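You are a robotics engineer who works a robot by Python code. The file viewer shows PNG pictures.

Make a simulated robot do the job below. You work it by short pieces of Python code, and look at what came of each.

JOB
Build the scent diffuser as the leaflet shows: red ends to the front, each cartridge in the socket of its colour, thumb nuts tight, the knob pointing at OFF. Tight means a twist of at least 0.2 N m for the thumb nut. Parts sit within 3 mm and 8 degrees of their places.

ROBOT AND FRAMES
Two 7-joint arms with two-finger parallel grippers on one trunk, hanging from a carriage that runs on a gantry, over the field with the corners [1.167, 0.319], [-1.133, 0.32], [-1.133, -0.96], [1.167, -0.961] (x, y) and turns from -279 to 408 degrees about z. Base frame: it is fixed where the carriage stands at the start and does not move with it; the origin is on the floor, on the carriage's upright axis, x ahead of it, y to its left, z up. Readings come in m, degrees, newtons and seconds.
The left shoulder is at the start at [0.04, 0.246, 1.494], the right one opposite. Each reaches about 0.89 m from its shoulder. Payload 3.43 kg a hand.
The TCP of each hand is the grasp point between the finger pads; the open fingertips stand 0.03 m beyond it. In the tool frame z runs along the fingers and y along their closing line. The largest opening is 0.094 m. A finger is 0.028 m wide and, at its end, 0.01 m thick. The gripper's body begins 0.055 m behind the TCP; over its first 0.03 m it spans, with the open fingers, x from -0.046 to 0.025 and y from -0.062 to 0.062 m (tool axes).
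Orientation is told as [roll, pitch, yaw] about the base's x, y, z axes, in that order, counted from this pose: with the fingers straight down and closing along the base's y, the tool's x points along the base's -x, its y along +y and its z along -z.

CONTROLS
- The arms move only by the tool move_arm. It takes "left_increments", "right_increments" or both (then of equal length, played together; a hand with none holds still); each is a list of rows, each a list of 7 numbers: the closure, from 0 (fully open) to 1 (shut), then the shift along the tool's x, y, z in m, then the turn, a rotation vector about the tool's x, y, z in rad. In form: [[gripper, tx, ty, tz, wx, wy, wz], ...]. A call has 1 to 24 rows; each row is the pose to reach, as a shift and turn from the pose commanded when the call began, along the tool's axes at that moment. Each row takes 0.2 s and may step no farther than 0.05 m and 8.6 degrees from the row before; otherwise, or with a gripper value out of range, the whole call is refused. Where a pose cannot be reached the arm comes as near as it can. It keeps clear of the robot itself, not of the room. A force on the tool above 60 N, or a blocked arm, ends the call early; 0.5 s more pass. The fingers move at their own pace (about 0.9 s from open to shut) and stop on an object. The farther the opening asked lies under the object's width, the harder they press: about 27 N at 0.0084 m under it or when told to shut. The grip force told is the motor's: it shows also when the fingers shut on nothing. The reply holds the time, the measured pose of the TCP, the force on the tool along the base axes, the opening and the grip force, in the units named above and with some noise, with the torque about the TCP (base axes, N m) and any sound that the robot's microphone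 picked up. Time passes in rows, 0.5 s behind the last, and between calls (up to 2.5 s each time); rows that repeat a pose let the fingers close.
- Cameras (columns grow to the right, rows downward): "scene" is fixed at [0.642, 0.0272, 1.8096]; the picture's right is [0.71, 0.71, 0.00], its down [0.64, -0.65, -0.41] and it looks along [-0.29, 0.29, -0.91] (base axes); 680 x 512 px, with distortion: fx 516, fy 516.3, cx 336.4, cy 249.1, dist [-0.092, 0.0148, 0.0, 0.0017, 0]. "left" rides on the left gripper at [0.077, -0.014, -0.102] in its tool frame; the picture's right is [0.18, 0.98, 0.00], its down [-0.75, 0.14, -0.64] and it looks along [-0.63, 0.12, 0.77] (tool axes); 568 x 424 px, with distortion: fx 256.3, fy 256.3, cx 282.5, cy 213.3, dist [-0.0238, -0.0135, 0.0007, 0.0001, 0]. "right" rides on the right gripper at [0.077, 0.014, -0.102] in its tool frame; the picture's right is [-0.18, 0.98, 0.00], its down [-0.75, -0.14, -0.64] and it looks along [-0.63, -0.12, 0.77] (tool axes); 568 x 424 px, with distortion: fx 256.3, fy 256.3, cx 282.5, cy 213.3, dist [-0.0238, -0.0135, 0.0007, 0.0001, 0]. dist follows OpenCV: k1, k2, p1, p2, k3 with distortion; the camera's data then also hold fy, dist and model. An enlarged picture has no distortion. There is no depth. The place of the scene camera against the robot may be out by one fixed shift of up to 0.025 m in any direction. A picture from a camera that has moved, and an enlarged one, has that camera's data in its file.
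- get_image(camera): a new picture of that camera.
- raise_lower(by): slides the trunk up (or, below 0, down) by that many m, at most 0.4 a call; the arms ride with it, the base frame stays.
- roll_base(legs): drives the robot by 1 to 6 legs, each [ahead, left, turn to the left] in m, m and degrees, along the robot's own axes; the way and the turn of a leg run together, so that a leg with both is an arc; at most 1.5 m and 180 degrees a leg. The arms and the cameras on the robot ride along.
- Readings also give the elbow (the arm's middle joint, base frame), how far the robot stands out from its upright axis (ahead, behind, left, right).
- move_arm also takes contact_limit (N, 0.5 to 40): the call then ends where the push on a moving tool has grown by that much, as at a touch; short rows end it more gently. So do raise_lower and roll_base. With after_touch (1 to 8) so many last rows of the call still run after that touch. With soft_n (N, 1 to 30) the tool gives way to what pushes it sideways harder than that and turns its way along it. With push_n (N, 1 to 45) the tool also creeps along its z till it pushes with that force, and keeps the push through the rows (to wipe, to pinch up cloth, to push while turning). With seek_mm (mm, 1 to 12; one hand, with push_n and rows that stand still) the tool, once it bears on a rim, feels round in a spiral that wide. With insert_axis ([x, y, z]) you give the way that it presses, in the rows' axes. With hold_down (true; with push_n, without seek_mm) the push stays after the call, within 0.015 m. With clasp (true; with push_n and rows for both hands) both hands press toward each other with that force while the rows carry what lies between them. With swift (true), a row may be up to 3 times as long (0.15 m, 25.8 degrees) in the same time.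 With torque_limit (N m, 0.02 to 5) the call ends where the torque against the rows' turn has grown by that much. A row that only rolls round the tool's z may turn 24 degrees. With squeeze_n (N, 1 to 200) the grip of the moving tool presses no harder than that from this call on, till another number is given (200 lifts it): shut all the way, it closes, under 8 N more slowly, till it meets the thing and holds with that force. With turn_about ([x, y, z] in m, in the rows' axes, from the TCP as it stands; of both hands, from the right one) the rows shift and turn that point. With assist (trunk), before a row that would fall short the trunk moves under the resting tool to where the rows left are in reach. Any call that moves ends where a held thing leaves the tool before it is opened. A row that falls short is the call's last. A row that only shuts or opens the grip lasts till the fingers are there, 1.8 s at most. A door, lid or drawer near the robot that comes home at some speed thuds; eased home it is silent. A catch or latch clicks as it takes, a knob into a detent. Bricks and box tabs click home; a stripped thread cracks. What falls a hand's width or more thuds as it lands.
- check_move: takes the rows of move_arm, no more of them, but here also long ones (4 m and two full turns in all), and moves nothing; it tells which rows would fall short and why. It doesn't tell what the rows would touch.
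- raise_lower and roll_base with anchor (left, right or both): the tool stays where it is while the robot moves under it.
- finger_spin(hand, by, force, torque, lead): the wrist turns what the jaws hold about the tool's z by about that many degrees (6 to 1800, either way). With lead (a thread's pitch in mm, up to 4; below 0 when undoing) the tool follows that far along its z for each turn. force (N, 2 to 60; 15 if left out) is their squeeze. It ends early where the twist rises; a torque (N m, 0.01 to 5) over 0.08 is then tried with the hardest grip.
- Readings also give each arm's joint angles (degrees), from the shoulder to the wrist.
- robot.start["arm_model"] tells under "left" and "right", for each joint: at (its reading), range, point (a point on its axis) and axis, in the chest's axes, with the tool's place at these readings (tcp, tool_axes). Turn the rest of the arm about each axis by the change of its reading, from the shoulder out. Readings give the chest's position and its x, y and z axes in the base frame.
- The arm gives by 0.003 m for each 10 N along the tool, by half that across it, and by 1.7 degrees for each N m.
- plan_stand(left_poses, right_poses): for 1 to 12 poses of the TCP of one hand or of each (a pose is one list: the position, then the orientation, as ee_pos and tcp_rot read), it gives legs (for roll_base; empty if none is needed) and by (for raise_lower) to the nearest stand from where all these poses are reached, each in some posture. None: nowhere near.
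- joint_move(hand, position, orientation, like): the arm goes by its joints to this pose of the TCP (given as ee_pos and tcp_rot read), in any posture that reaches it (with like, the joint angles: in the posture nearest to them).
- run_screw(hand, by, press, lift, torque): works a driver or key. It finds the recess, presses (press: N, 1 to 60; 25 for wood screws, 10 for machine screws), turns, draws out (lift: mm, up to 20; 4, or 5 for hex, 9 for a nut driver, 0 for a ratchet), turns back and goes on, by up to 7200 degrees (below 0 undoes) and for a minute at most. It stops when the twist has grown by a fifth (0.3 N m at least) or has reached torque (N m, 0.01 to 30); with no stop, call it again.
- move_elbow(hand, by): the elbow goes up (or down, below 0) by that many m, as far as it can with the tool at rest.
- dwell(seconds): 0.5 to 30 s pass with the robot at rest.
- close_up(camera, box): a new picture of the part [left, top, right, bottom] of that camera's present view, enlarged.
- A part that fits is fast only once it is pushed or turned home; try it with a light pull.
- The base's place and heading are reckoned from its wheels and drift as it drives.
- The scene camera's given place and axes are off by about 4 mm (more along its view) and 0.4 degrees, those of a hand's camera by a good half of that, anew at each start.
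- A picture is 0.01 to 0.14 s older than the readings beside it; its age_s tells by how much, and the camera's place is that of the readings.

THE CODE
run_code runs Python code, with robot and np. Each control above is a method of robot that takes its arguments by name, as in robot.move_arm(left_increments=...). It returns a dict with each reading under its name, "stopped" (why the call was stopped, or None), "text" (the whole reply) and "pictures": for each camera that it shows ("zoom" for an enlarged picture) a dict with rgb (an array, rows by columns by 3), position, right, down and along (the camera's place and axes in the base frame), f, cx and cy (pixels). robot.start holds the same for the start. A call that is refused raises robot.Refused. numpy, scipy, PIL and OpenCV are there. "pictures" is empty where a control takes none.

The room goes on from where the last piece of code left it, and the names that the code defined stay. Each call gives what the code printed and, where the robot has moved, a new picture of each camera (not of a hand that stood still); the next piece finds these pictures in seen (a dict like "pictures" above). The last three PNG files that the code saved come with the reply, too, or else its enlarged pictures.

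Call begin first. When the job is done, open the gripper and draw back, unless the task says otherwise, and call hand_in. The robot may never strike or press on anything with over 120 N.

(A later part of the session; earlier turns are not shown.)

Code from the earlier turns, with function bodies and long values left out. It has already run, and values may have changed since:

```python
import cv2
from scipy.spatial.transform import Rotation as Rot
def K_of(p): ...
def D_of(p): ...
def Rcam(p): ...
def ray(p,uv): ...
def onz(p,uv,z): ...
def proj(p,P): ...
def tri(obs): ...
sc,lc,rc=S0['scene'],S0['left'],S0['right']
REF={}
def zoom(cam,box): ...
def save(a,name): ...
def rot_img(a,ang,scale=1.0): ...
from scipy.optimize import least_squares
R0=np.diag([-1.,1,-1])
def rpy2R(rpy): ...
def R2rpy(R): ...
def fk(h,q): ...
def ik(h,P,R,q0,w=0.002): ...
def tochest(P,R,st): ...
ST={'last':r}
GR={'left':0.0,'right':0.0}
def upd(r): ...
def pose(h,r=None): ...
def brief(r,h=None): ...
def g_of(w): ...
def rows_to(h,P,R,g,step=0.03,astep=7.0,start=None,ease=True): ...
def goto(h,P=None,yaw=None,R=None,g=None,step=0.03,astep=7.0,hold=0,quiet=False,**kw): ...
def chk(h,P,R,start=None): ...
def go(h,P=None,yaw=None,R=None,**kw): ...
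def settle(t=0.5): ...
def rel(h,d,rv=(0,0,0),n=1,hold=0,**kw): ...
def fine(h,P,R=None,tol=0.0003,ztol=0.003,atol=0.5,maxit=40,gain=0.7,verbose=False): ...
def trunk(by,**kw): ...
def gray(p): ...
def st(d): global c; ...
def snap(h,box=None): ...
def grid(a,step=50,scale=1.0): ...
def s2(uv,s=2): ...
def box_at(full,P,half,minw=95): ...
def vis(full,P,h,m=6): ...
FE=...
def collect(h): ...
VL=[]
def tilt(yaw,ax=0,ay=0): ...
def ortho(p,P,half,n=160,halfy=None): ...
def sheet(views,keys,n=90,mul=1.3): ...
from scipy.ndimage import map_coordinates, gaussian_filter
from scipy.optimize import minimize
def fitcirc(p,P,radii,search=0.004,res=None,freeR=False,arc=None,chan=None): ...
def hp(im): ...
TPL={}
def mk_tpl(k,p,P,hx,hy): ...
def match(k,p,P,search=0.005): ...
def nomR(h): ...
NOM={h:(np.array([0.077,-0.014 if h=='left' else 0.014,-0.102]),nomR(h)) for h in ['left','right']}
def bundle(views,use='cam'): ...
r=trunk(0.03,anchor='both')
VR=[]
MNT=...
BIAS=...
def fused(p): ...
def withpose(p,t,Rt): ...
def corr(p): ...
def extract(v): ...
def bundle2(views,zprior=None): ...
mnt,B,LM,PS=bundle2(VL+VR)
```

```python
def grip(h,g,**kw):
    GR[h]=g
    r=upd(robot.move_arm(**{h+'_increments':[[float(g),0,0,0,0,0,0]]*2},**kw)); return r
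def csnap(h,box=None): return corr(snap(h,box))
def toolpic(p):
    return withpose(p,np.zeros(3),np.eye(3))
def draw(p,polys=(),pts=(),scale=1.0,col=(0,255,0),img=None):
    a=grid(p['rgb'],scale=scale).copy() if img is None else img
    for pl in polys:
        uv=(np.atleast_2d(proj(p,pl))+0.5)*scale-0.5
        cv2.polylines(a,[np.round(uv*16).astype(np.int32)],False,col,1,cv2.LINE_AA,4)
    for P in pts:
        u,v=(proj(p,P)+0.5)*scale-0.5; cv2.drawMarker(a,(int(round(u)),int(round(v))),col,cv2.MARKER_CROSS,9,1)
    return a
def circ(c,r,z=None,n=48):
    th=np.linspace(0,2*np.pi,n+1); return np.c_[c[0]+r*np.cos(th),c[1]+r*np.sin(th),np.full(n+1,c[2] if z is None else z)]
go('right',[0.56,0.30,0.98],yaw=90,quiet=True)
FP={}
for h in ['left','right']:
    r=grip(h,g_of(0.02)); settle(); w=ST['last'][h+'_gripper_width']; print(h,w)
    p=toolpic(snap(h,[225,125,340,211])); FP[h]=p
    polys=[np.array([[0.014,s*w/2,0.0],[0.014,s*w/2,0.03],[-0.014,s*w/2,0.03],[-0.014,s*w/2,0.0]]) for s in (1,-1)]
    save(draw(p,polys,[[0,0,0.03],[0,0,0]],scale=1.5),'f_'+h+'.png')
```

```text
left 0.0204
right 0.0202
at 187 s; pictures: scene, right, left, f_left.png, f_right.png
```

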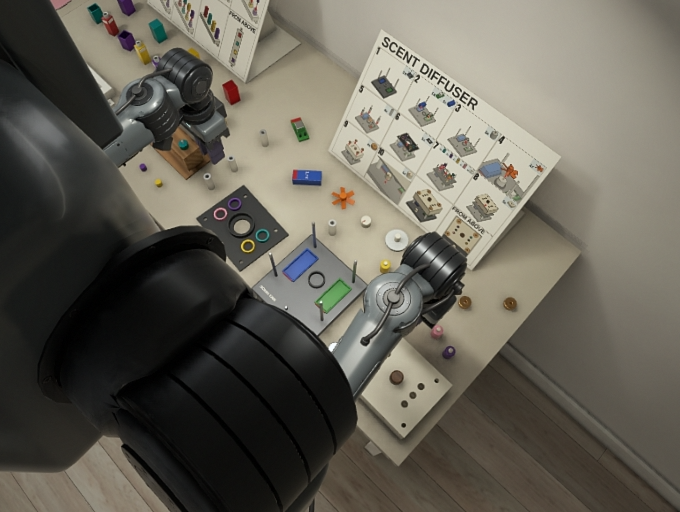

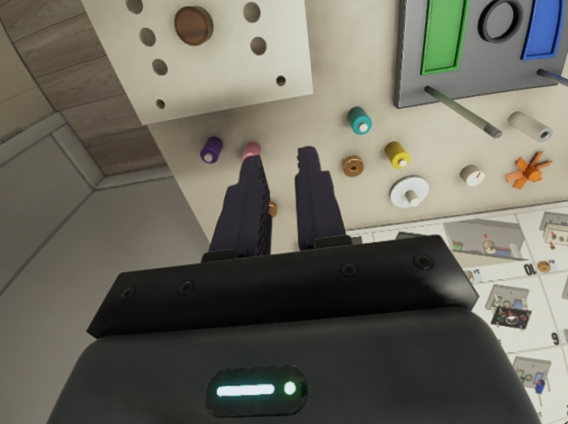

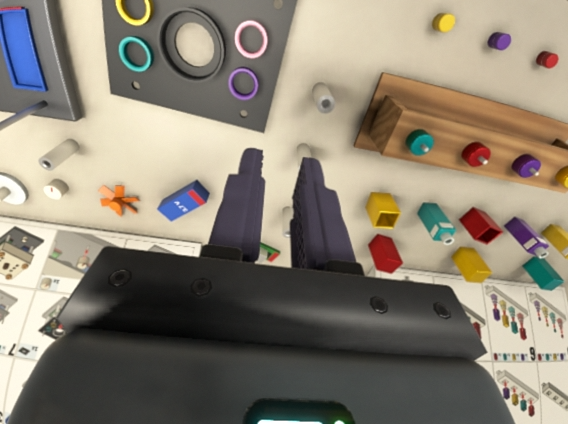

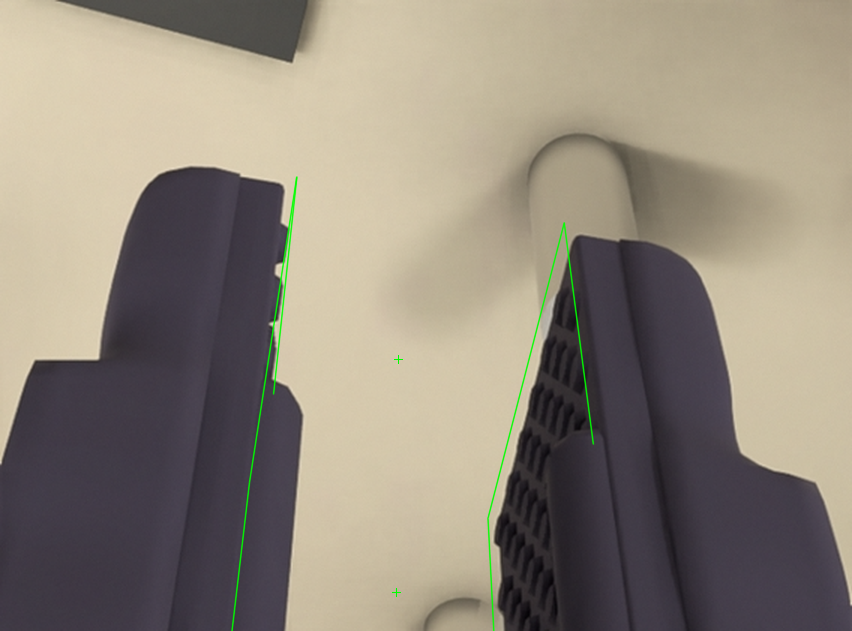

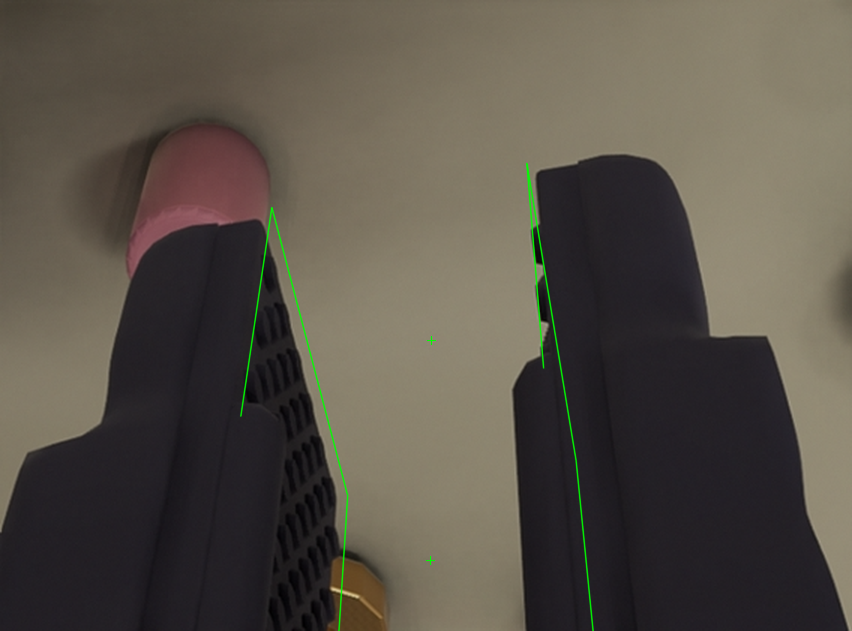

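```python
def look(h,P,half,minw=95):
    full=csnap(h); b=box_at(full,P,half,minw); return csnap(h,b)
grip('left',0); grip('right',0)
go('left',[0.09,0.44,0.94],yaw=90,quiet=True); settle()
B1=look('left',[0.055,0.497,0.81],0.04); T1=look('left',[0.165,0.413,0.81],0.04)
go('left',[0.10,0.45,0.94],yaw=150,quiet=True); settle()
B2=look('left',[0.055,0.497,0.81],0.04); T2=look('left',[0.165,0.413,0.81],0.04)
go('left',[0.11,0.44,0.94],yaw=45,quiet=True); settle()
B3=look('left',[0.055,0.497,0.81],0.04); T3=look('left',[0.165,0.413,0.81],0.04)
save(np.hstack([B1['rgb'],B2['rgb'],B3['rgb']]),'a.png');save(np.hstack([T1['rgb'],T2['rgb'],T3['rgb']]),'b.png')
```

```text
at 199 s; pictures: scene, right, left, a.png, b.png
```

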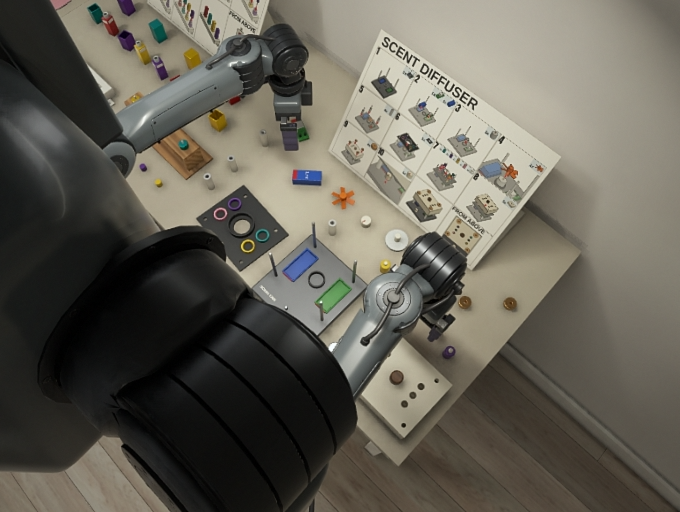

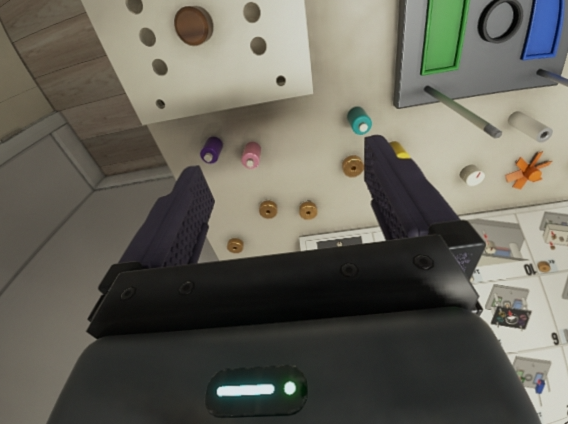

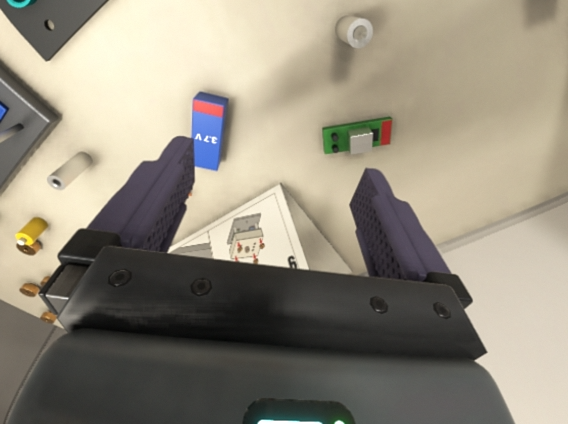

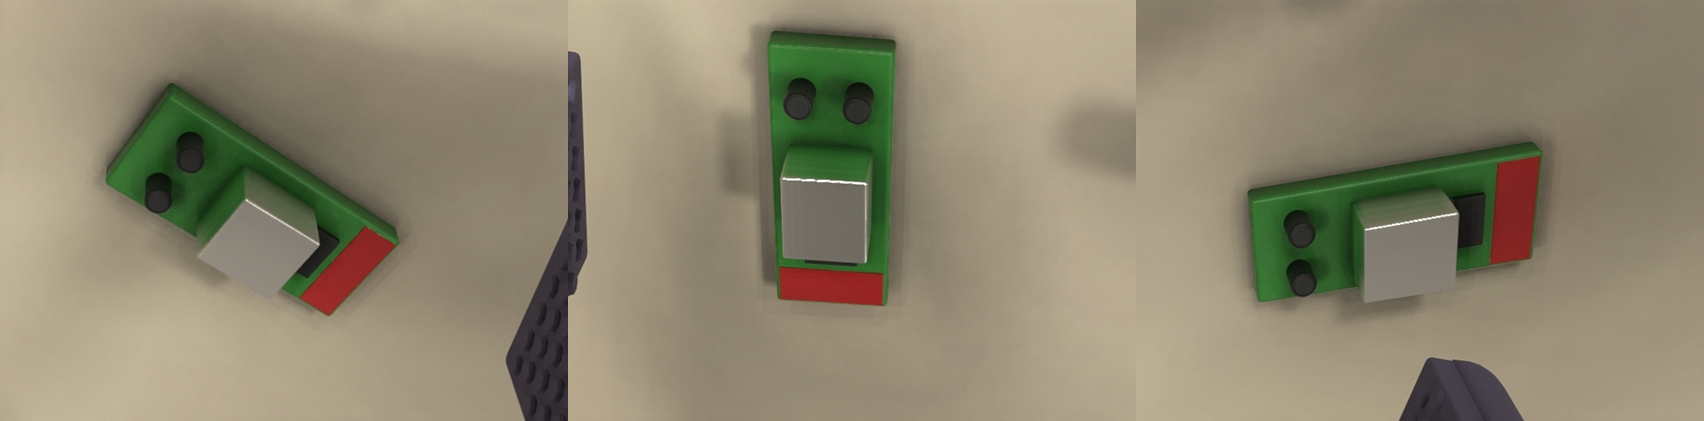

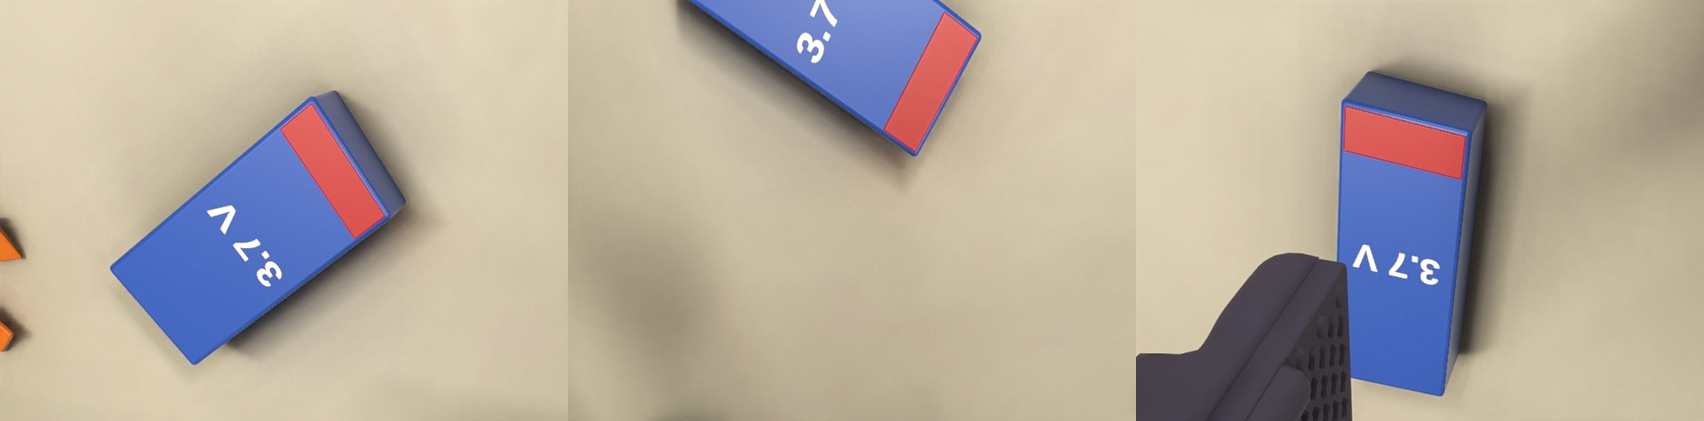

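```python
for k in LM: FE[k]=(LM[k],FE[k][1])
SC={'dt':np.array([0.0145,-0.0085,-0.005]),'dr':np.zeros(3)}
def scorr(p):
    q=dict(p); q['position']=np.array([0.642,0.0272,1.8096])+SC['dt']; Rc=Rot.from_rotvec(SC['dr']).as_matrix()@Rcam(sc); q['right'],q['down'],q['along']=Rc.T; return q
p=scorr(REF['D']); sobs=[]
for k in LM:
    if k in TPL: c,s=match(k,p,LM[k],search=0.008)
    else: c,_,s=fitcirc(p,LM[k],[0.002],search=0.008)
    print(k,((c-LM[k])*1000).round(1),round(float(s),2)); sobs.append((REF['D'],proj(p,c),LM[k]))
o=568;o2=1136
pts={'cubeA':[(B1,(246,199)),(B2,(782-o,179)),(B3,(1364-o2,229))],'cubeB':[(B1,(319,244)),(B2,(783-o,258)),(B3,(1458-o2,213))],
'cubeC':[(B1,(271,298)),(B2,(866-o,262)),(B3,(1455-o2,290))],'cubeD':[(B1,(199,256)),(B2,(869-o,183)),(B3,(1365-o2,302))]}
pts={'cube1':[(B1,(246,199)),(B2,(869-o,183)),(B3,(1364-o2,229))],'cube2':[(B1,(319,244)),(B2,(866-o,262)),(B3,(1458-o2,213))],
'cube3':[(B1,(271,298)),(B2,(783-o,258)),(B3,(1455-o2,290))],'cube4':[(B1,(199,256)),(B2,(782-o,179)),(B3,(1365-o2,302))],
'red1':[(B1,(394,244)),(B2,(882-o,304)),(B3,(1540-o2,157))],'red2':[(B1,(329,314)),(B2,(780-o,297)),(B3,(1531-o2,257))],
'bk1':[(B1,(170,94)),(B2,(894-o,51)),(B3,(1250-o2,199))],'bk2':[(B1,(107,183)),(B2,(769-o,42)),(B3,(1257-o2,301))],
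'bt_r1':[(T1,(311,103)),(T2,(977-o,36)),(T3,(1346-o2,107))],'bt_r2':[(T1,(384,216)),(T2,(914-o,153)),(T3,(1465-o2,135))],
'bt_b2':[(T1,(194,365)),(T3,(1443-o2,396))],'bt_f1':[(T1,(337,92)),(T3,(1370-o2,71))],'bt_f2':[(T1,(405,203)),(T3,(1487-o2,103))]}
for k,v in pts.items(): print(k,tri(v))
```

```text
FAN [ 0.6 -5.2  0. ] 0.93
OFF [ 1.2 -5.1  0. ] 0.92
SCENT [ 0.2 -5.4  0. ] 0.92
rBL [-0.3 -3.5  0. ] 3.77
rBR [ 1.4 -2.7  0. ] 5.0
rFL [ 0.3 -4.8  0. ] 5.81
rFR [ 2.4 -3.8  0. ] 5.74
cube1 (array([0.0659, 0.4878, 0.8217]), [0.0007, 0.0005, 0.0004])
cube2 (array([0.0478, 0.4964, 0.8206]), [0.0007, 0.0005, 0.0004])
cube3 (array([0.0548, 0.5129, 0.8204]), [0.0002, 0.0003, 0.0002])
cube4 (array([0.0728, 0.5041, 0.8212]), [0.0004, 0.0002, 0.0003])
red1 (array([0.027 , 0.5025, 0.8056]), [0.0006, 0.0004, 0.0005])
red2 (array([0.0364, 0.5251, 0.8046]), [0.0007, 0.0005, 0.0004])
bk1 (array([0.0844, 0.4755, 0.8052]), [0.0008, 0.0003, 0.0006])
bk2 (array([0.0947, 0.4986, 0.8057]), [0.0009, 0.0004, 0.0006])
bt_r1 (array([0.1577, 0.387 , 0.8211]), [0.0007, 0.0003, 0.0005])
bt_r2 (array([0.1417, 0.4049, 0.8212]), [0.0008, 0.0002, 0.0009])
bt_b2 (array([0.187 , 0.4464, 0.8231]), [0.0005, 0.0005])
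bt_f1 (array([0.1564, 0.386 , 0.8019]), [0.0007, 0.0007])
bt_f2 (array([0.1403, 0.4051, 0.8011]), [0.0008, 0.0008])
at 199 s; pictures: none, as the robot has not moved
```

```python
ZT=0.801
def rect(c,L,W,ang,z=None):
    a=np.radians(ang); u=np.array([np.cos(a),np.sin(a),0]); v=np.array([-np.sin(a),np.cos(a),0]); c=np.array([c[0],c[1],c[2] if z is None else z])
    return np.array([c+u*L/2+v*W/2,c-u*L/2+v*W/2,c-u*L/2-v*W/2,c+u*L/2-v*W/2,c+u*L/2+v*W/2])
def oview(p,P,half,n=400,polys=(),tick=0.005,col=(0,255,0),halfy=None):
    a=ortho(p,P,half,n,halfy).copy(); res=2*half/n; ny=a.shape[0]
    def uv(Q):
        Q=np.atleast_2d(Q); o=np.array(p['position']); Q=o+(Q-o)*((P[2]-o[2])/(Q[:,2]-o[2]))[:,None]
        return np.c_[(Q[:,0]-P[0])/res+(n-1)/2,(P[1]-Q[:,1])/res+(ny-1)/2]
    for pl in polys: cv2.polylines(a,[np.round(uv(pl)*16).astype(np.int32)],False,col,1,cv2.LINE_AA,4)
    return a
def fitrect(p,c,L,W,ang,free=True,sides=(0,1,2,3),smooth=(0.0006,0.00015)):
    half=np.hypot(L,W)/2+0.006; n=int(2*half/0.00015); res=2*half/n; im=ortho(p,c,half,n).astype(np.float32)
    x=np.array([0,0,0,0,0.]); t=np.linspace(0.1,0.9,40)[:,None]
    for sg in smooth:
        gx=np.stack([gaussian_filter(im[...,k],sg/res,order=(0,1)) for k in range(3)],-1); gy=np.stack([gaussian_filter(im[...,k],sg/res,order=(1,0)) for k in range(3)],-1)
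        def f(x):
            R_=rect([x[0]*1e-3,x[1]*1e-3,0],L+(x[3]*1e-3 if free else 0),W+(x[4]*1e-3 if free else 0),ang+x[2]); s=0
            for i in sides:
                a,b=R_[i,:2],R_[i+1,:2]; d=(b-a)/np.linalg.norm(b-a); Q=a+(b-a)*t; u=Q[:,0]/res+(n-1)/2; v=-Q[:,1]/res+(n-1)/2
                g=sum((map_coordinates(gx[...,k],[v,u],order=1)*d[1]+map_coordinates(gy[...,k],[v,u],order=1)*d[0])**2 for k in range(3))
                s+=np.mean((g+0.01)**0.25)
            return -s
        x=minimize(f,x,method='Nelder-Mead',options={'initial_simplex':np.vstack([x,x+np.eye(5)*0.5]),'xatol':0.01,'fatol':1e-5}).x
    return np.array([c[0]+x[0]*1e-3,c[1]+x[1]*1e-3,c[2]]),L+(x[3]*1e-3 if free else 0),W+(x[4]*1e-3 if free else 0),ang+x[2]
BC=np.mean([LM[k] for k in['rBL','rBR','rFL','rFR']],0); BC[2]=0.817; print('BC',BC)
ims=[]
for i in (3,2):
  for k,sx in (('green',0.047),('blue',-0.047)):
    p=withpose(VL[i][k],*PS[i]); c=np.array([BC[0]+sx,BC[1],0.822])
    ims.append(oview(p,c,0.024,240,[rect(c,0.072,0.034,90),rect(c,0.066,0.028,90,0.8175)],halfy=0.045,col=(255,255,255)))
for p in (T1,T3):
    o=fitrect(p,[0.1726,0.4166,0.821],0.064,0.026,42); print(o); ims.append(oview(p,o[0],0.036,450,[rect(*o)]))
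save(np.hstack(ims),'a.png'); ims=[]
for p in (B1,B2,B3):
    o=fitrect(p,[0.0603,0.5003,0.821],0.02,0.018,155); print(o); ims.append(oview(p,o[0],0.045,450,[rect(*o),rect(o[0],0.064,0.026,o[3],0.805)],col=(255,255,255)))
save(np.hstack(ims),'b.png')
```

```text
BC [0.3622 0.2595 0.817 ]
(array([0.1732, 0.4175, 0.821 ]), np.float64(0.0628873644190215), np.float64(0.02604182262257144), np.float64(41.37246903039903))
(array([0.1731, 0.4162, 0.821 ]), np.float64(0.06305326942370115), np.float64(0.026052084780097594), np.float64(41.454805420266474))
(array([0.0607, 0.501 , 0.821 ]), np.float64(0.02006498566215818), np.float64(0.017894942771517177), np.float64(155.97842298342331))
(array([0.0608, 0.5002, 0.821 ]), np.float64(0.019917055560725757), np.float64(0.01799766511859958), np.float64(156.44623462446387))
(array([0.0601, 0.4999, 0.821 ]), np.float64(0.020049898043164337), np.float64(0.017875196059574702), np.float64(156.1428562844838))
at 199 s; pictures: a.png, b.png
```

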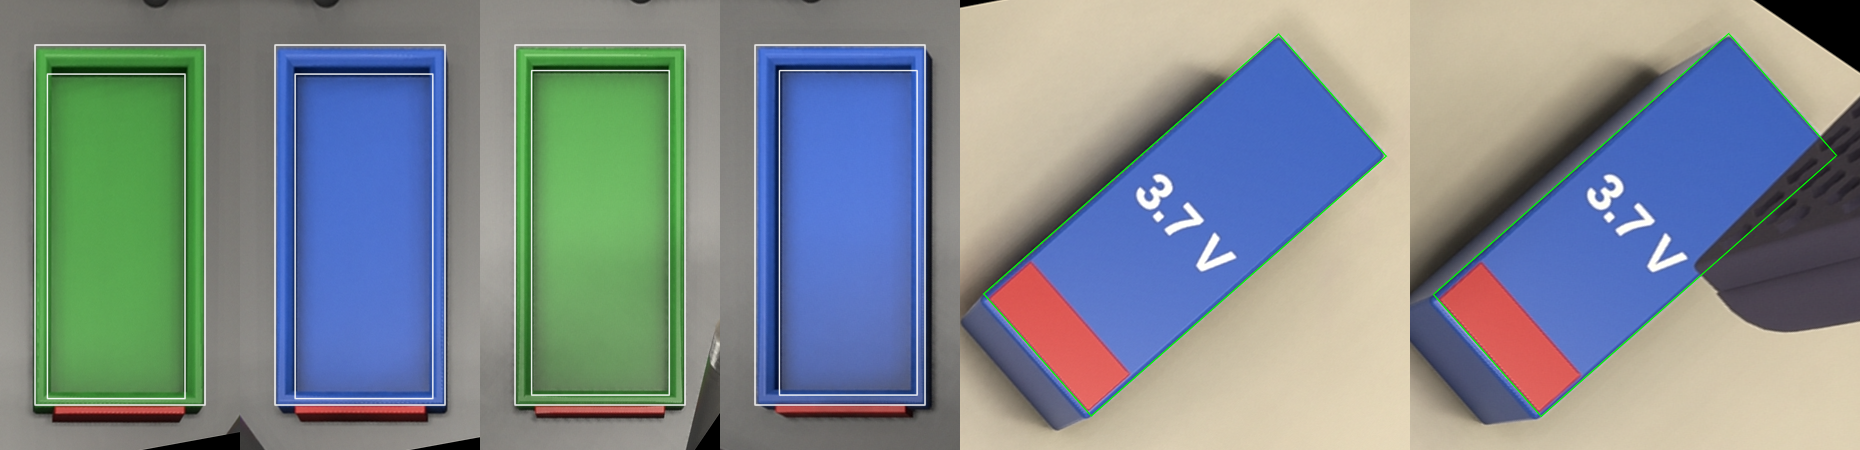

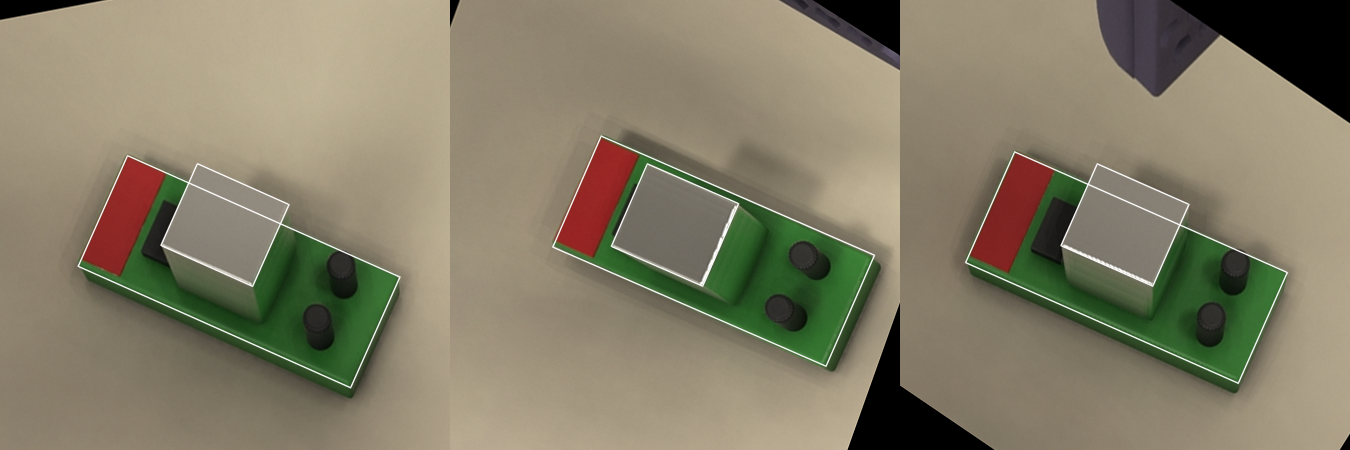

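```python
go('right',[0.80,0.27,0.99],yaw=70,quiet=True)
def est(h):
    p=snap(h); return fused(p)
def align(h,P,R,n=3,verbose=True):
    # average several readings over small moves; ends at the best estimate of P
    P=np.array(P,float); acc=[]; cum=np.zeros(3)
    for i in range(n):
        t,Rt=est(h); acc.append(t-cum); cur=np.mean(acc,0)+cum
        d=P-cur; rv=Rot.from_matrix(R@Rt.T).as_rotvec()
        if np.degrees(np.linalg.norm(rv))<0.25: rv=rv*0
        r=rel(h,d,rv,n=1+int(max(np.linalg.norm(d)/0.02,np.linalg.norm(rv)/0.1)),hold=1); cum=cum+d
    t,Rt=est(h)
    if verbose: print('align err',((t-P)*1000).round(1),R2rpy(Rt).round(1))
    return t,Rt
def vmove(h,dz,step=0.01,**kw):
    n=int(min(23,max(1,np.ceil(abs(dz)/step))))
    r=rel(h,[0,0,dz],n=n,hold=1,**kw); return r
def hd(a): return np.array([np.cos(np.radians(a)),np.sin(np.radians(a)),0])
BAT=np.array([0.1732,0.4168,0.821]); ya=41.4
Pg=BAT-0.010*hd(ya); Pg[2]=0.839
go('left',[Pg[0],Pg[1],0.90],yaw=ya,g=g_of(0.046),quiet=True)
trunk(-0.03,anchor='left'); print(ST['last']['chest position'])
align('left',[Pg[0],Pg[1],0.87],rpy2R([0,0,ya]),n=2)
p=look('left',BAT,0.04); o=fitrect(p,BAT,0.063,0.026,41.4,sides=(0,1,2)); print(o)
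t,Rt=p['T']; print('in tool',Rt.T@(o[0]-t))
r=vmove('left',0.839-t[2],contact_limit=5); brief(r,'left')
p=look('left',BAT,0.04); save(draw(p,[rect(BAT,0.063,0.026,41.4)]),'a.png')
```

```text
[0.3402, -0.0423, 1.4705]
align err [1.1 0.1 0.8] [ 0.3 -0.  41.7]
(array([0.1767, 0.4194, 0.821 ]), np.float64(0.07112139308398438), np.float64(0.026054997815909732), np.float64(41.53261956905723))
in tool [-0.0133 -0.      0.0498]
left p [0.1652, 0.4086, 0.839] rot [0.3, -0.1, 41.7] F [0.5, 0.9, -0.2] T [0.02, -0.04, 0.03] w 0.0457 gf 0.0 q [9.7, 0.9, -13.7, 67.7, -13.0, -76.4, -24.8]
  TXT: left joints allow a turn about the tool's z of: [280.0, -100.0]
at 206 s; pictures: scene, right, left, a.png
```

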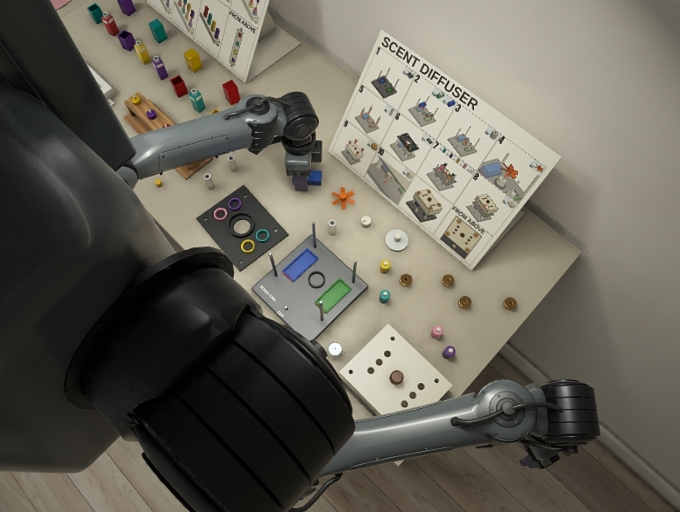

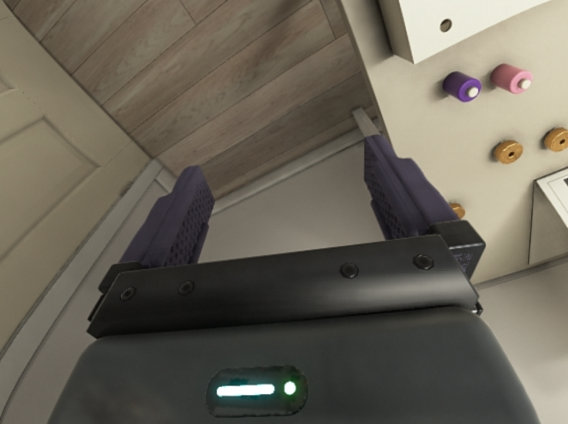

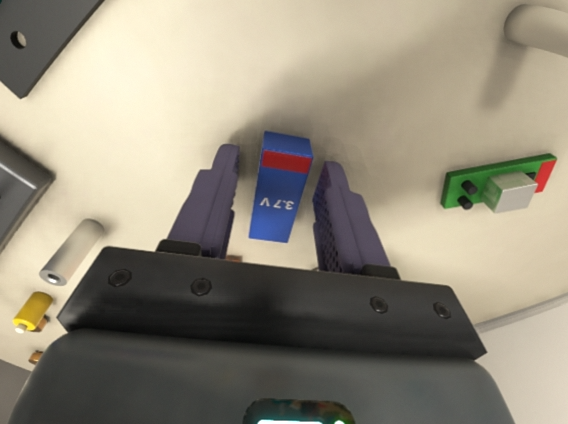

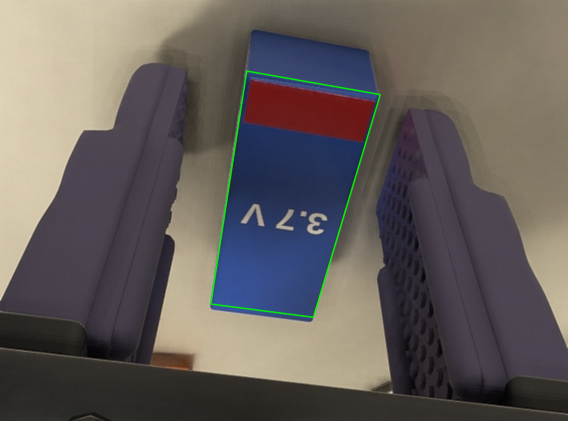

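```python
r=grip('left',1.0,squeeze_n=18); brief(r,'left')
r=vmove('left',0.03); brief(r,'left')
def flipT(p):  # picture in a frame = tool frame turned so that z is up (x -> -x, z -> -z)
    return withpose(p,np.zeros(3),R0)
p=flipT(snap('left',[205,125,365,245]))
for z in (-0.017,-0.018,-0.019):
    o=fitrect(p,[0.011,0,z],0.063,0.026,0); print(o)
save(draw(p,[rect(*o),rect(o[0]-[0,0,0.02],*o[1:])],scale=1.5),'a.png')
```

```text
left p [0.1653, 0.4086, 0.8391] rot [0.3, -0.1, 41.7] F [0.0, 0.1, -0.6] T [-0.03, -0.01, -0.03] w 0.0255 gf 16.1 q [9.7, 0.9, -13.7, 67.7, -13.0, -76.4, -24.8]
  TXT: left joints allow a turn about the tool's z of: [280.0, -100.0]
left p [0.1656, 0.4076, 0.867] rot [0.3, -0.1, 41.7] F [0.2, 0.0, -0.4] T [-0.03, 0.02, 0.02] w 0.0255 gf 16.0 q [8.1, 0.5, -12.2, 74.3, -14.2, -81.6, -24.7]
  TXT: left joints allow a turn about the tool's z of: [280.0, -120.0]
(array([ 0.0123, -0.0003, -0.017 ]), np.float64(0.06271690876152551), np.float64(0.026567968515148428), np.float64(1.7122516891995158e-05))
(array([ 0.013 , -0.0002, -0.018 ]), np.float64(0.06319277703009969), np.float64(0.02671714297712152), np.float64(0.00010564696535099208))
(array([ 0.0128, -0.0001, -0.019 ]), np.float64(0.06173216202678698), np.float64(0.027018274754686777), np.float64(-6.112306978812391e-06))
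at 209 s; pictures: scene, left, a.png
```

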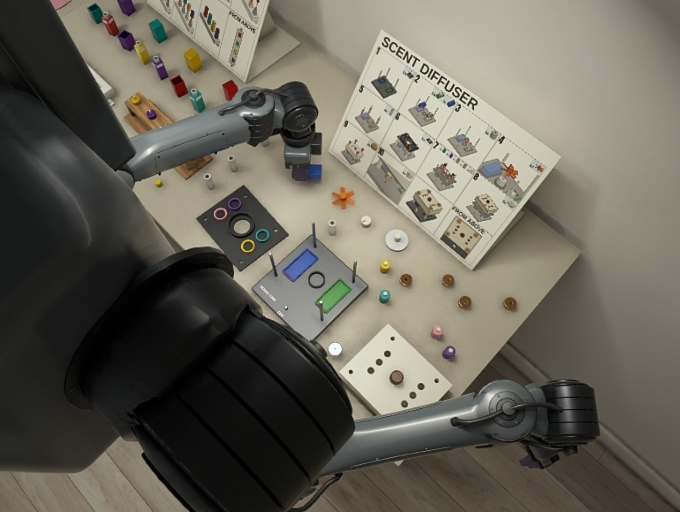

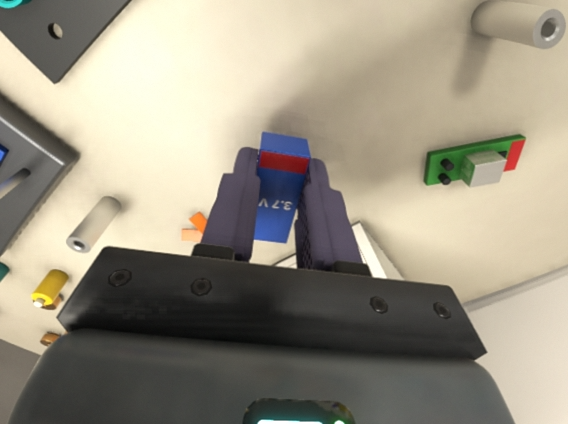

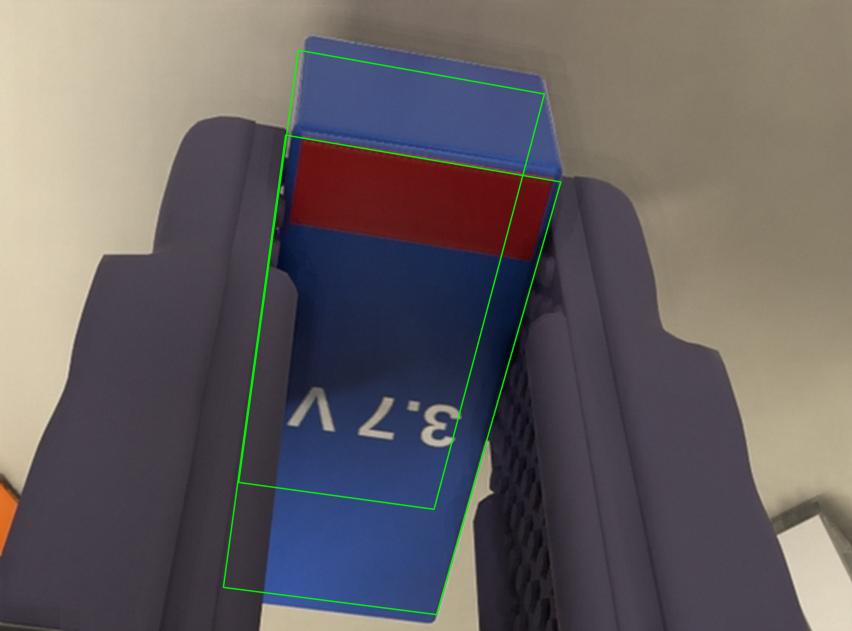

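```python
for uv,z in [((307,37),-0.038),((541,75),-0.038),((293,128),-0.018),((555,168),-0.018),((265,603),-0.018),((435,622),-0.018)]: print(onz(p,s2(uv,1.5),z))
go('left',[0.1656,0.4076,0.94],quiet=True)
trunk(0.03)
go('left',[0.23,0.33,0.982],yaw=90,quiet=True)
TB=np.array([BC[0]-0.047,BC[1],0.8175])
go('left',[TB[0],TB[1]-0.0125,0.982],yaw=89.9,quiet=True)
r=go('left',[TB[0],TB[1]-0.0125,0.90],yaw=89.9,step=0.01,contact_limit=5)
p=look('left',TB,0.05); save(draw(p,[rect(TB,0.072,0.034,90,0.822)],scale=1.5,col=(255,255,255)),'a.png')
```

```text
[-0.02   -0.0128 -0.038 ]
[-0.0205  0.0124 -0.038 ]
[-0.0193 -0.0129 -0.018 ]
[-0.0198  0.0123 -0.018 ]
[ 0.0446 -0.0082 -0.018 ]
[ 0.0441  0.0133 -0.018 ]
left p [0.3156, 0.2484, 0.9028] rot [-0.3, 0.0, 89.8] F [0.7, 0.2, -1.0] T [-0.01, 0.0, -0.01] w 0.0255 gf 15.8 q [-5.9, 4.4, -43.6, 91.9, 8.0, -84.4, 33.1]
  TXT: left joints allow a turn about the tool's z of: [360.0, -120.0]
at 218 s; pictures: scene, right, left, a.png
```

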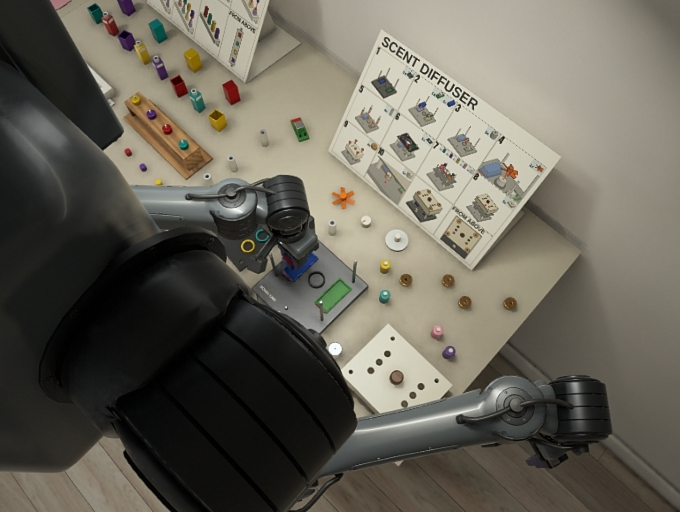

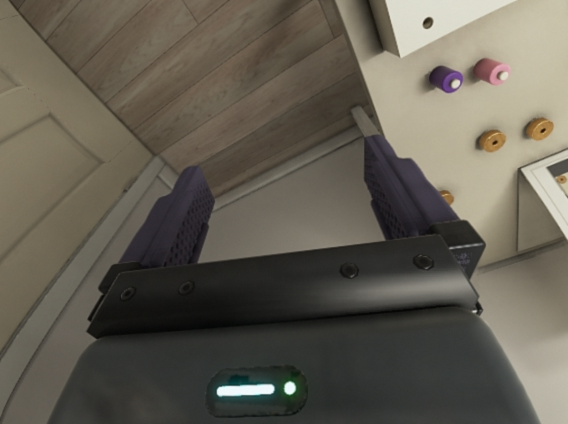

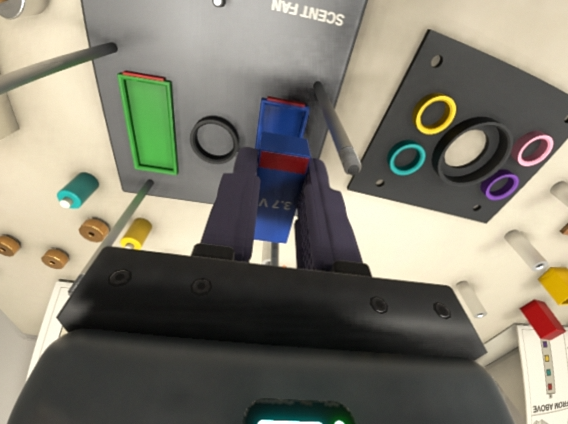

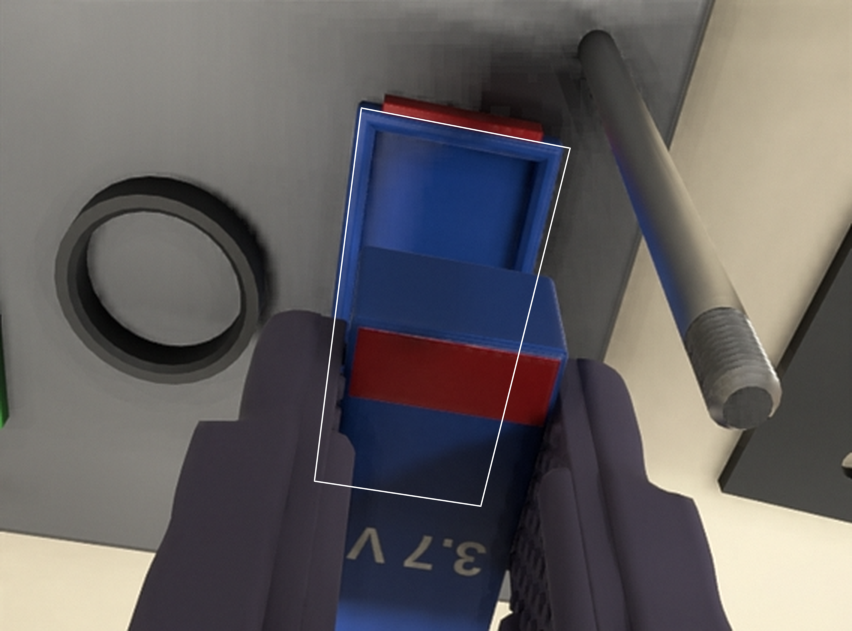

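```python
Pt=np.array([TB[0]-0.0002,TB[1]-0.0123,0.8635])
r=go('left',Pt+[0,0,0.003],yaw=89.9,step=0.005,contact_limit=4)
align('left',Pt,rpy2R([0,0,89.9]),n=3)
p=look('left',TB+[0,-0.025,0.008],0.02); t,Rt=p['T']
bb=(rect([0.0123,-0.0002,-0.038],0.064,0.026,0)@R0)@Rt.T+t
a=draw(p,[rect(TB,0.072,0.034,90,0.822)],scale=1.5,col=(255,255,255)); a=draw(p,[bb],scale=1.5,img=a); save(a,'a.png'); print(bb[:4].mean(0)-TB)
```

```text
left p [0.314, 0.2464, 0.8642] rot [0.2, -0.3, 89.8] F [-0.8, -0.2, -0.8] T [-0.01, 0.02, -0.03] w 0.0255 gf 15.8 q [-5.3, 3.4, -43.3, 84.7, 7.8, -78.2, 33.1]
  TXT: left joints allow a turn about the tool's z of: [350.0, -80.0]
align err [ 0.8 -1.5 -0.7] [-0.1 -0.  89.8]
[ 0.0009 -0.0015  0.0073]
at 221 s; pictures: scene, left, a.png
```

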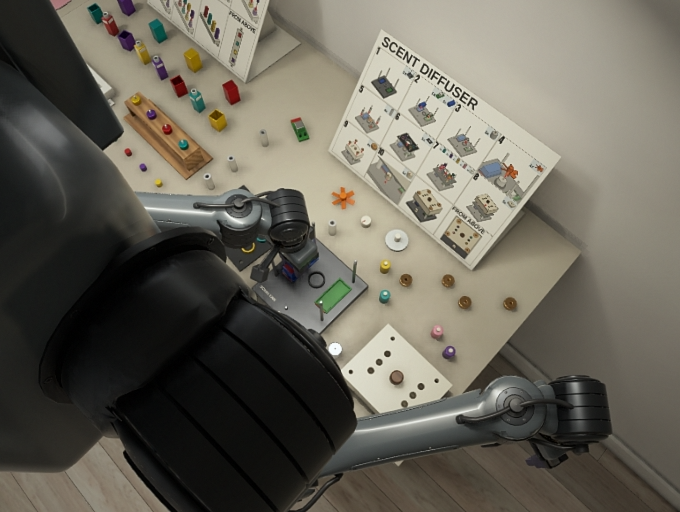

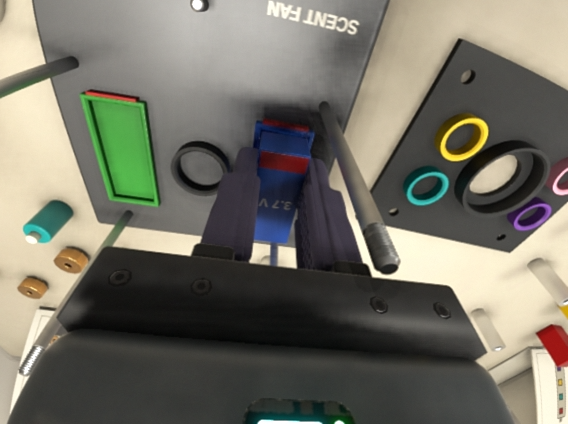

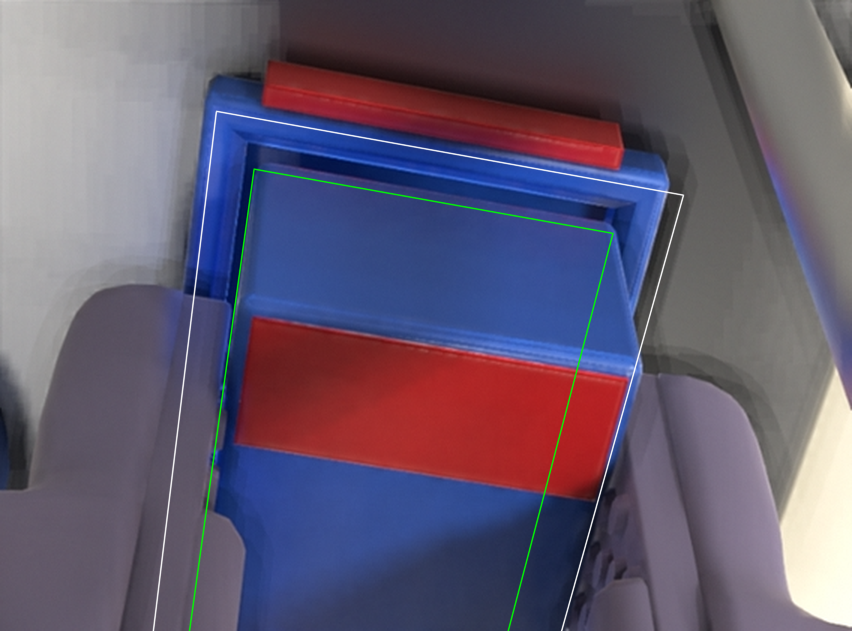

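```python
rel('left',[0,0.0007,0],hold=1)
r=vmove('left',-0.011,step=0.001,contact_limit=5); brief(r,'left'); print(est('left')[0])
r=settle(1.0); brief(r,'left')
p=look('left',TB+[0,-0.025,0.008],0.02); save(grid(p['rgb']),'a.png')
```

```text
left p [0.3147, 0.2482, 0.855] rot [0.1, -0.1, 89.9] F [-0.4, -0.1, 0.6] T [0.04, 0.1, -0.03] w 0.0255 gf 15.6 q [-5.0, 2.4, -42.5, 82.1, 7.3, -76.7, 32.7]
STOPPED: stopped in row 12 (left hand): the force on the tool changed by as much as was asked; the commanded pose now lies on the row's line, as far along as the tool got
  TXT: left joints allow a turn about the tool's z of: [350.0, -80.0] | heard: snap | stopped in row 12 (left hand): the force on the tool changed by as much as was asked; the commanded pose now lies on the row's line, as far along as the tool got
[0.3151 0.248  0.8555]
left p [0.3147, 0.2482, 0.855] rot [0.1, -0.1, 89.9] F [0.7, -2.0, 0.2] T [-0.01, 0.07, 0.04] w 0.0255 gf 16.0 q [-5.0, 2.4, -42.5, 82.1, 7.3, -76.7, 32.7]
at 226 s; pictures: scene, left, a.png
```

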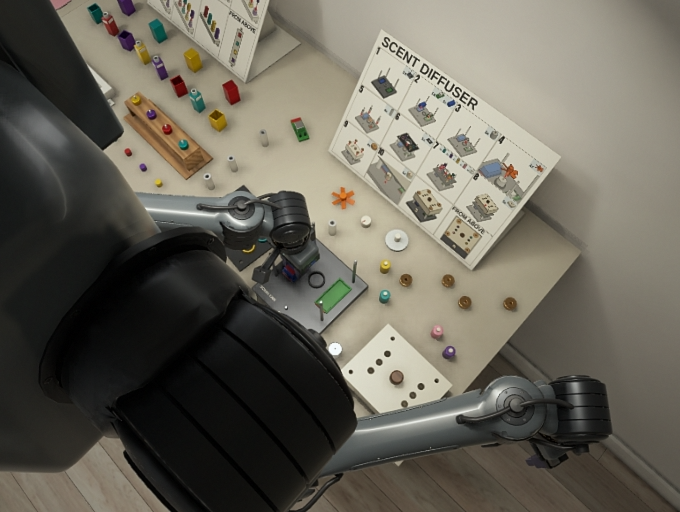

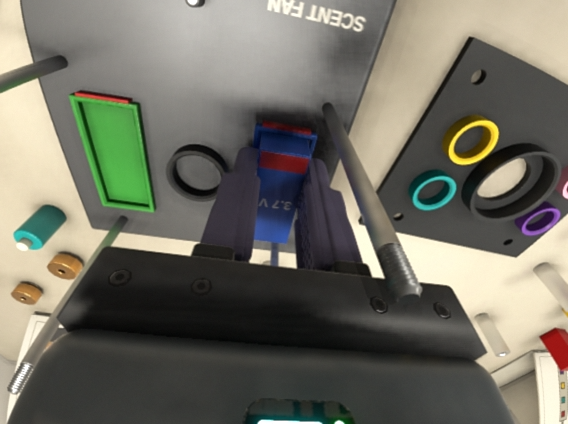

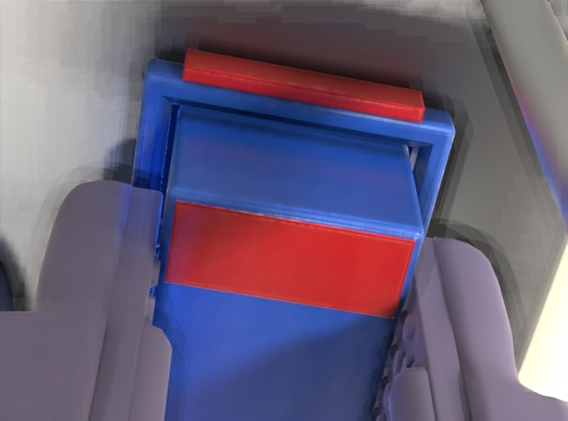

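```python
def push(h,n,rows=5,**kw):
    r=upd(robot.move_arm(**{h+'_increments':[[GR[h],0,0,0,0,0,0]]*rows},push_n=n,**kw)); return r
r=push('left',8); brief(r,'left')
r=grip('left',g_of(0.036)); brief(r,'left')
r=vmove('left',0.05,step=0.01); 
go('left',[TB[0],0.248,0.98],yaw=90,quiet=True)
settle(); p=look('left',TB+[0,0,0.015],0.045)
o=fitrect(p,[TB[0],TB[1],0.8375],0.063,0.026,90); print(o,(o[0]-TB)*1000)
save(draw(p,[rect(TB,0.064,0.026,90,0.8375)]),'a.png')
PCB=np.array([0.0605,0.5004,0.821]); yb=156.2-180
Pg=PCB-0.007*hd(yb); Pg[2]=0.8385
go('left',[0.14,0.40,0.97],yaw=90,quiet=True)
go('left',[0.10,0.45,0.93],yaw=90,quiet=True)
go('left',[Pg[0],Pg[1]-0.01,0.93],yaw=yb,quiet=True)
trunk(-0.10,anchor='left'); print(ST['last']['chest position']); brief(ST['last'])
```

```text
left p [0.3147, 0.2482, 0.855] rot [0.0, -0.1, 89.9] F [-0.9, -1.7, 6.4] T [-0.01, 0.13, 0.01] w 0.0255 gf 16.0 q [-5.0, 2.3, -42.5, 82.1, 7.3, -76.7, 32.7]
  TXT: left joints allow a turn about the tool's z of: [350.0, -70.0]
left p [0.3146, 0.2483, 0.8551] rot [0.0, -0.1, 89.9] F [0.2, 0.3, 0.2] T [0.02, 0.01, 0.03] w 0.0362 gf 0.1 q [-5.0, 2.4, -42.4, 82.1, 7.3, -76.7, 32.7]
  TXT: left joints allow a turn about the tool's z of: [350.0, -80.0]
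(array([0.3148, 0.2604, 0.8375]), np.float64(0.06289230218753591), np.float64(0.026086524443098034), np.float64(89.91361294126874)) [-0.3742  0.8862 20.    ]
[0.3405, -0.043, 1.4003]
left p [0.0526, 0.4931, 0.9296] rot [-0.2, 0.0, -23.4] F [-0.6, 0.1, -0.5] T [-0.02, 0.0, -0.03] w 0.0362 gf 0.0 q [29.3, -1.4, 19.6, 65.7, -72.9, -101.3, -60.0]
right p [0.7995, 0.2708, 0.8914] rot [-0.1, 0.1, 70.1] F [-0.1, -1.2, 0.3] T [-0.01, 0.04, 0.01] w 0.0938 gf 0.0 q [-8.3, -3.9, 37.1, 107.2, 12.6, -98.5, -27.2]
at 241 s; pictures: scene, right, left, a.png
```

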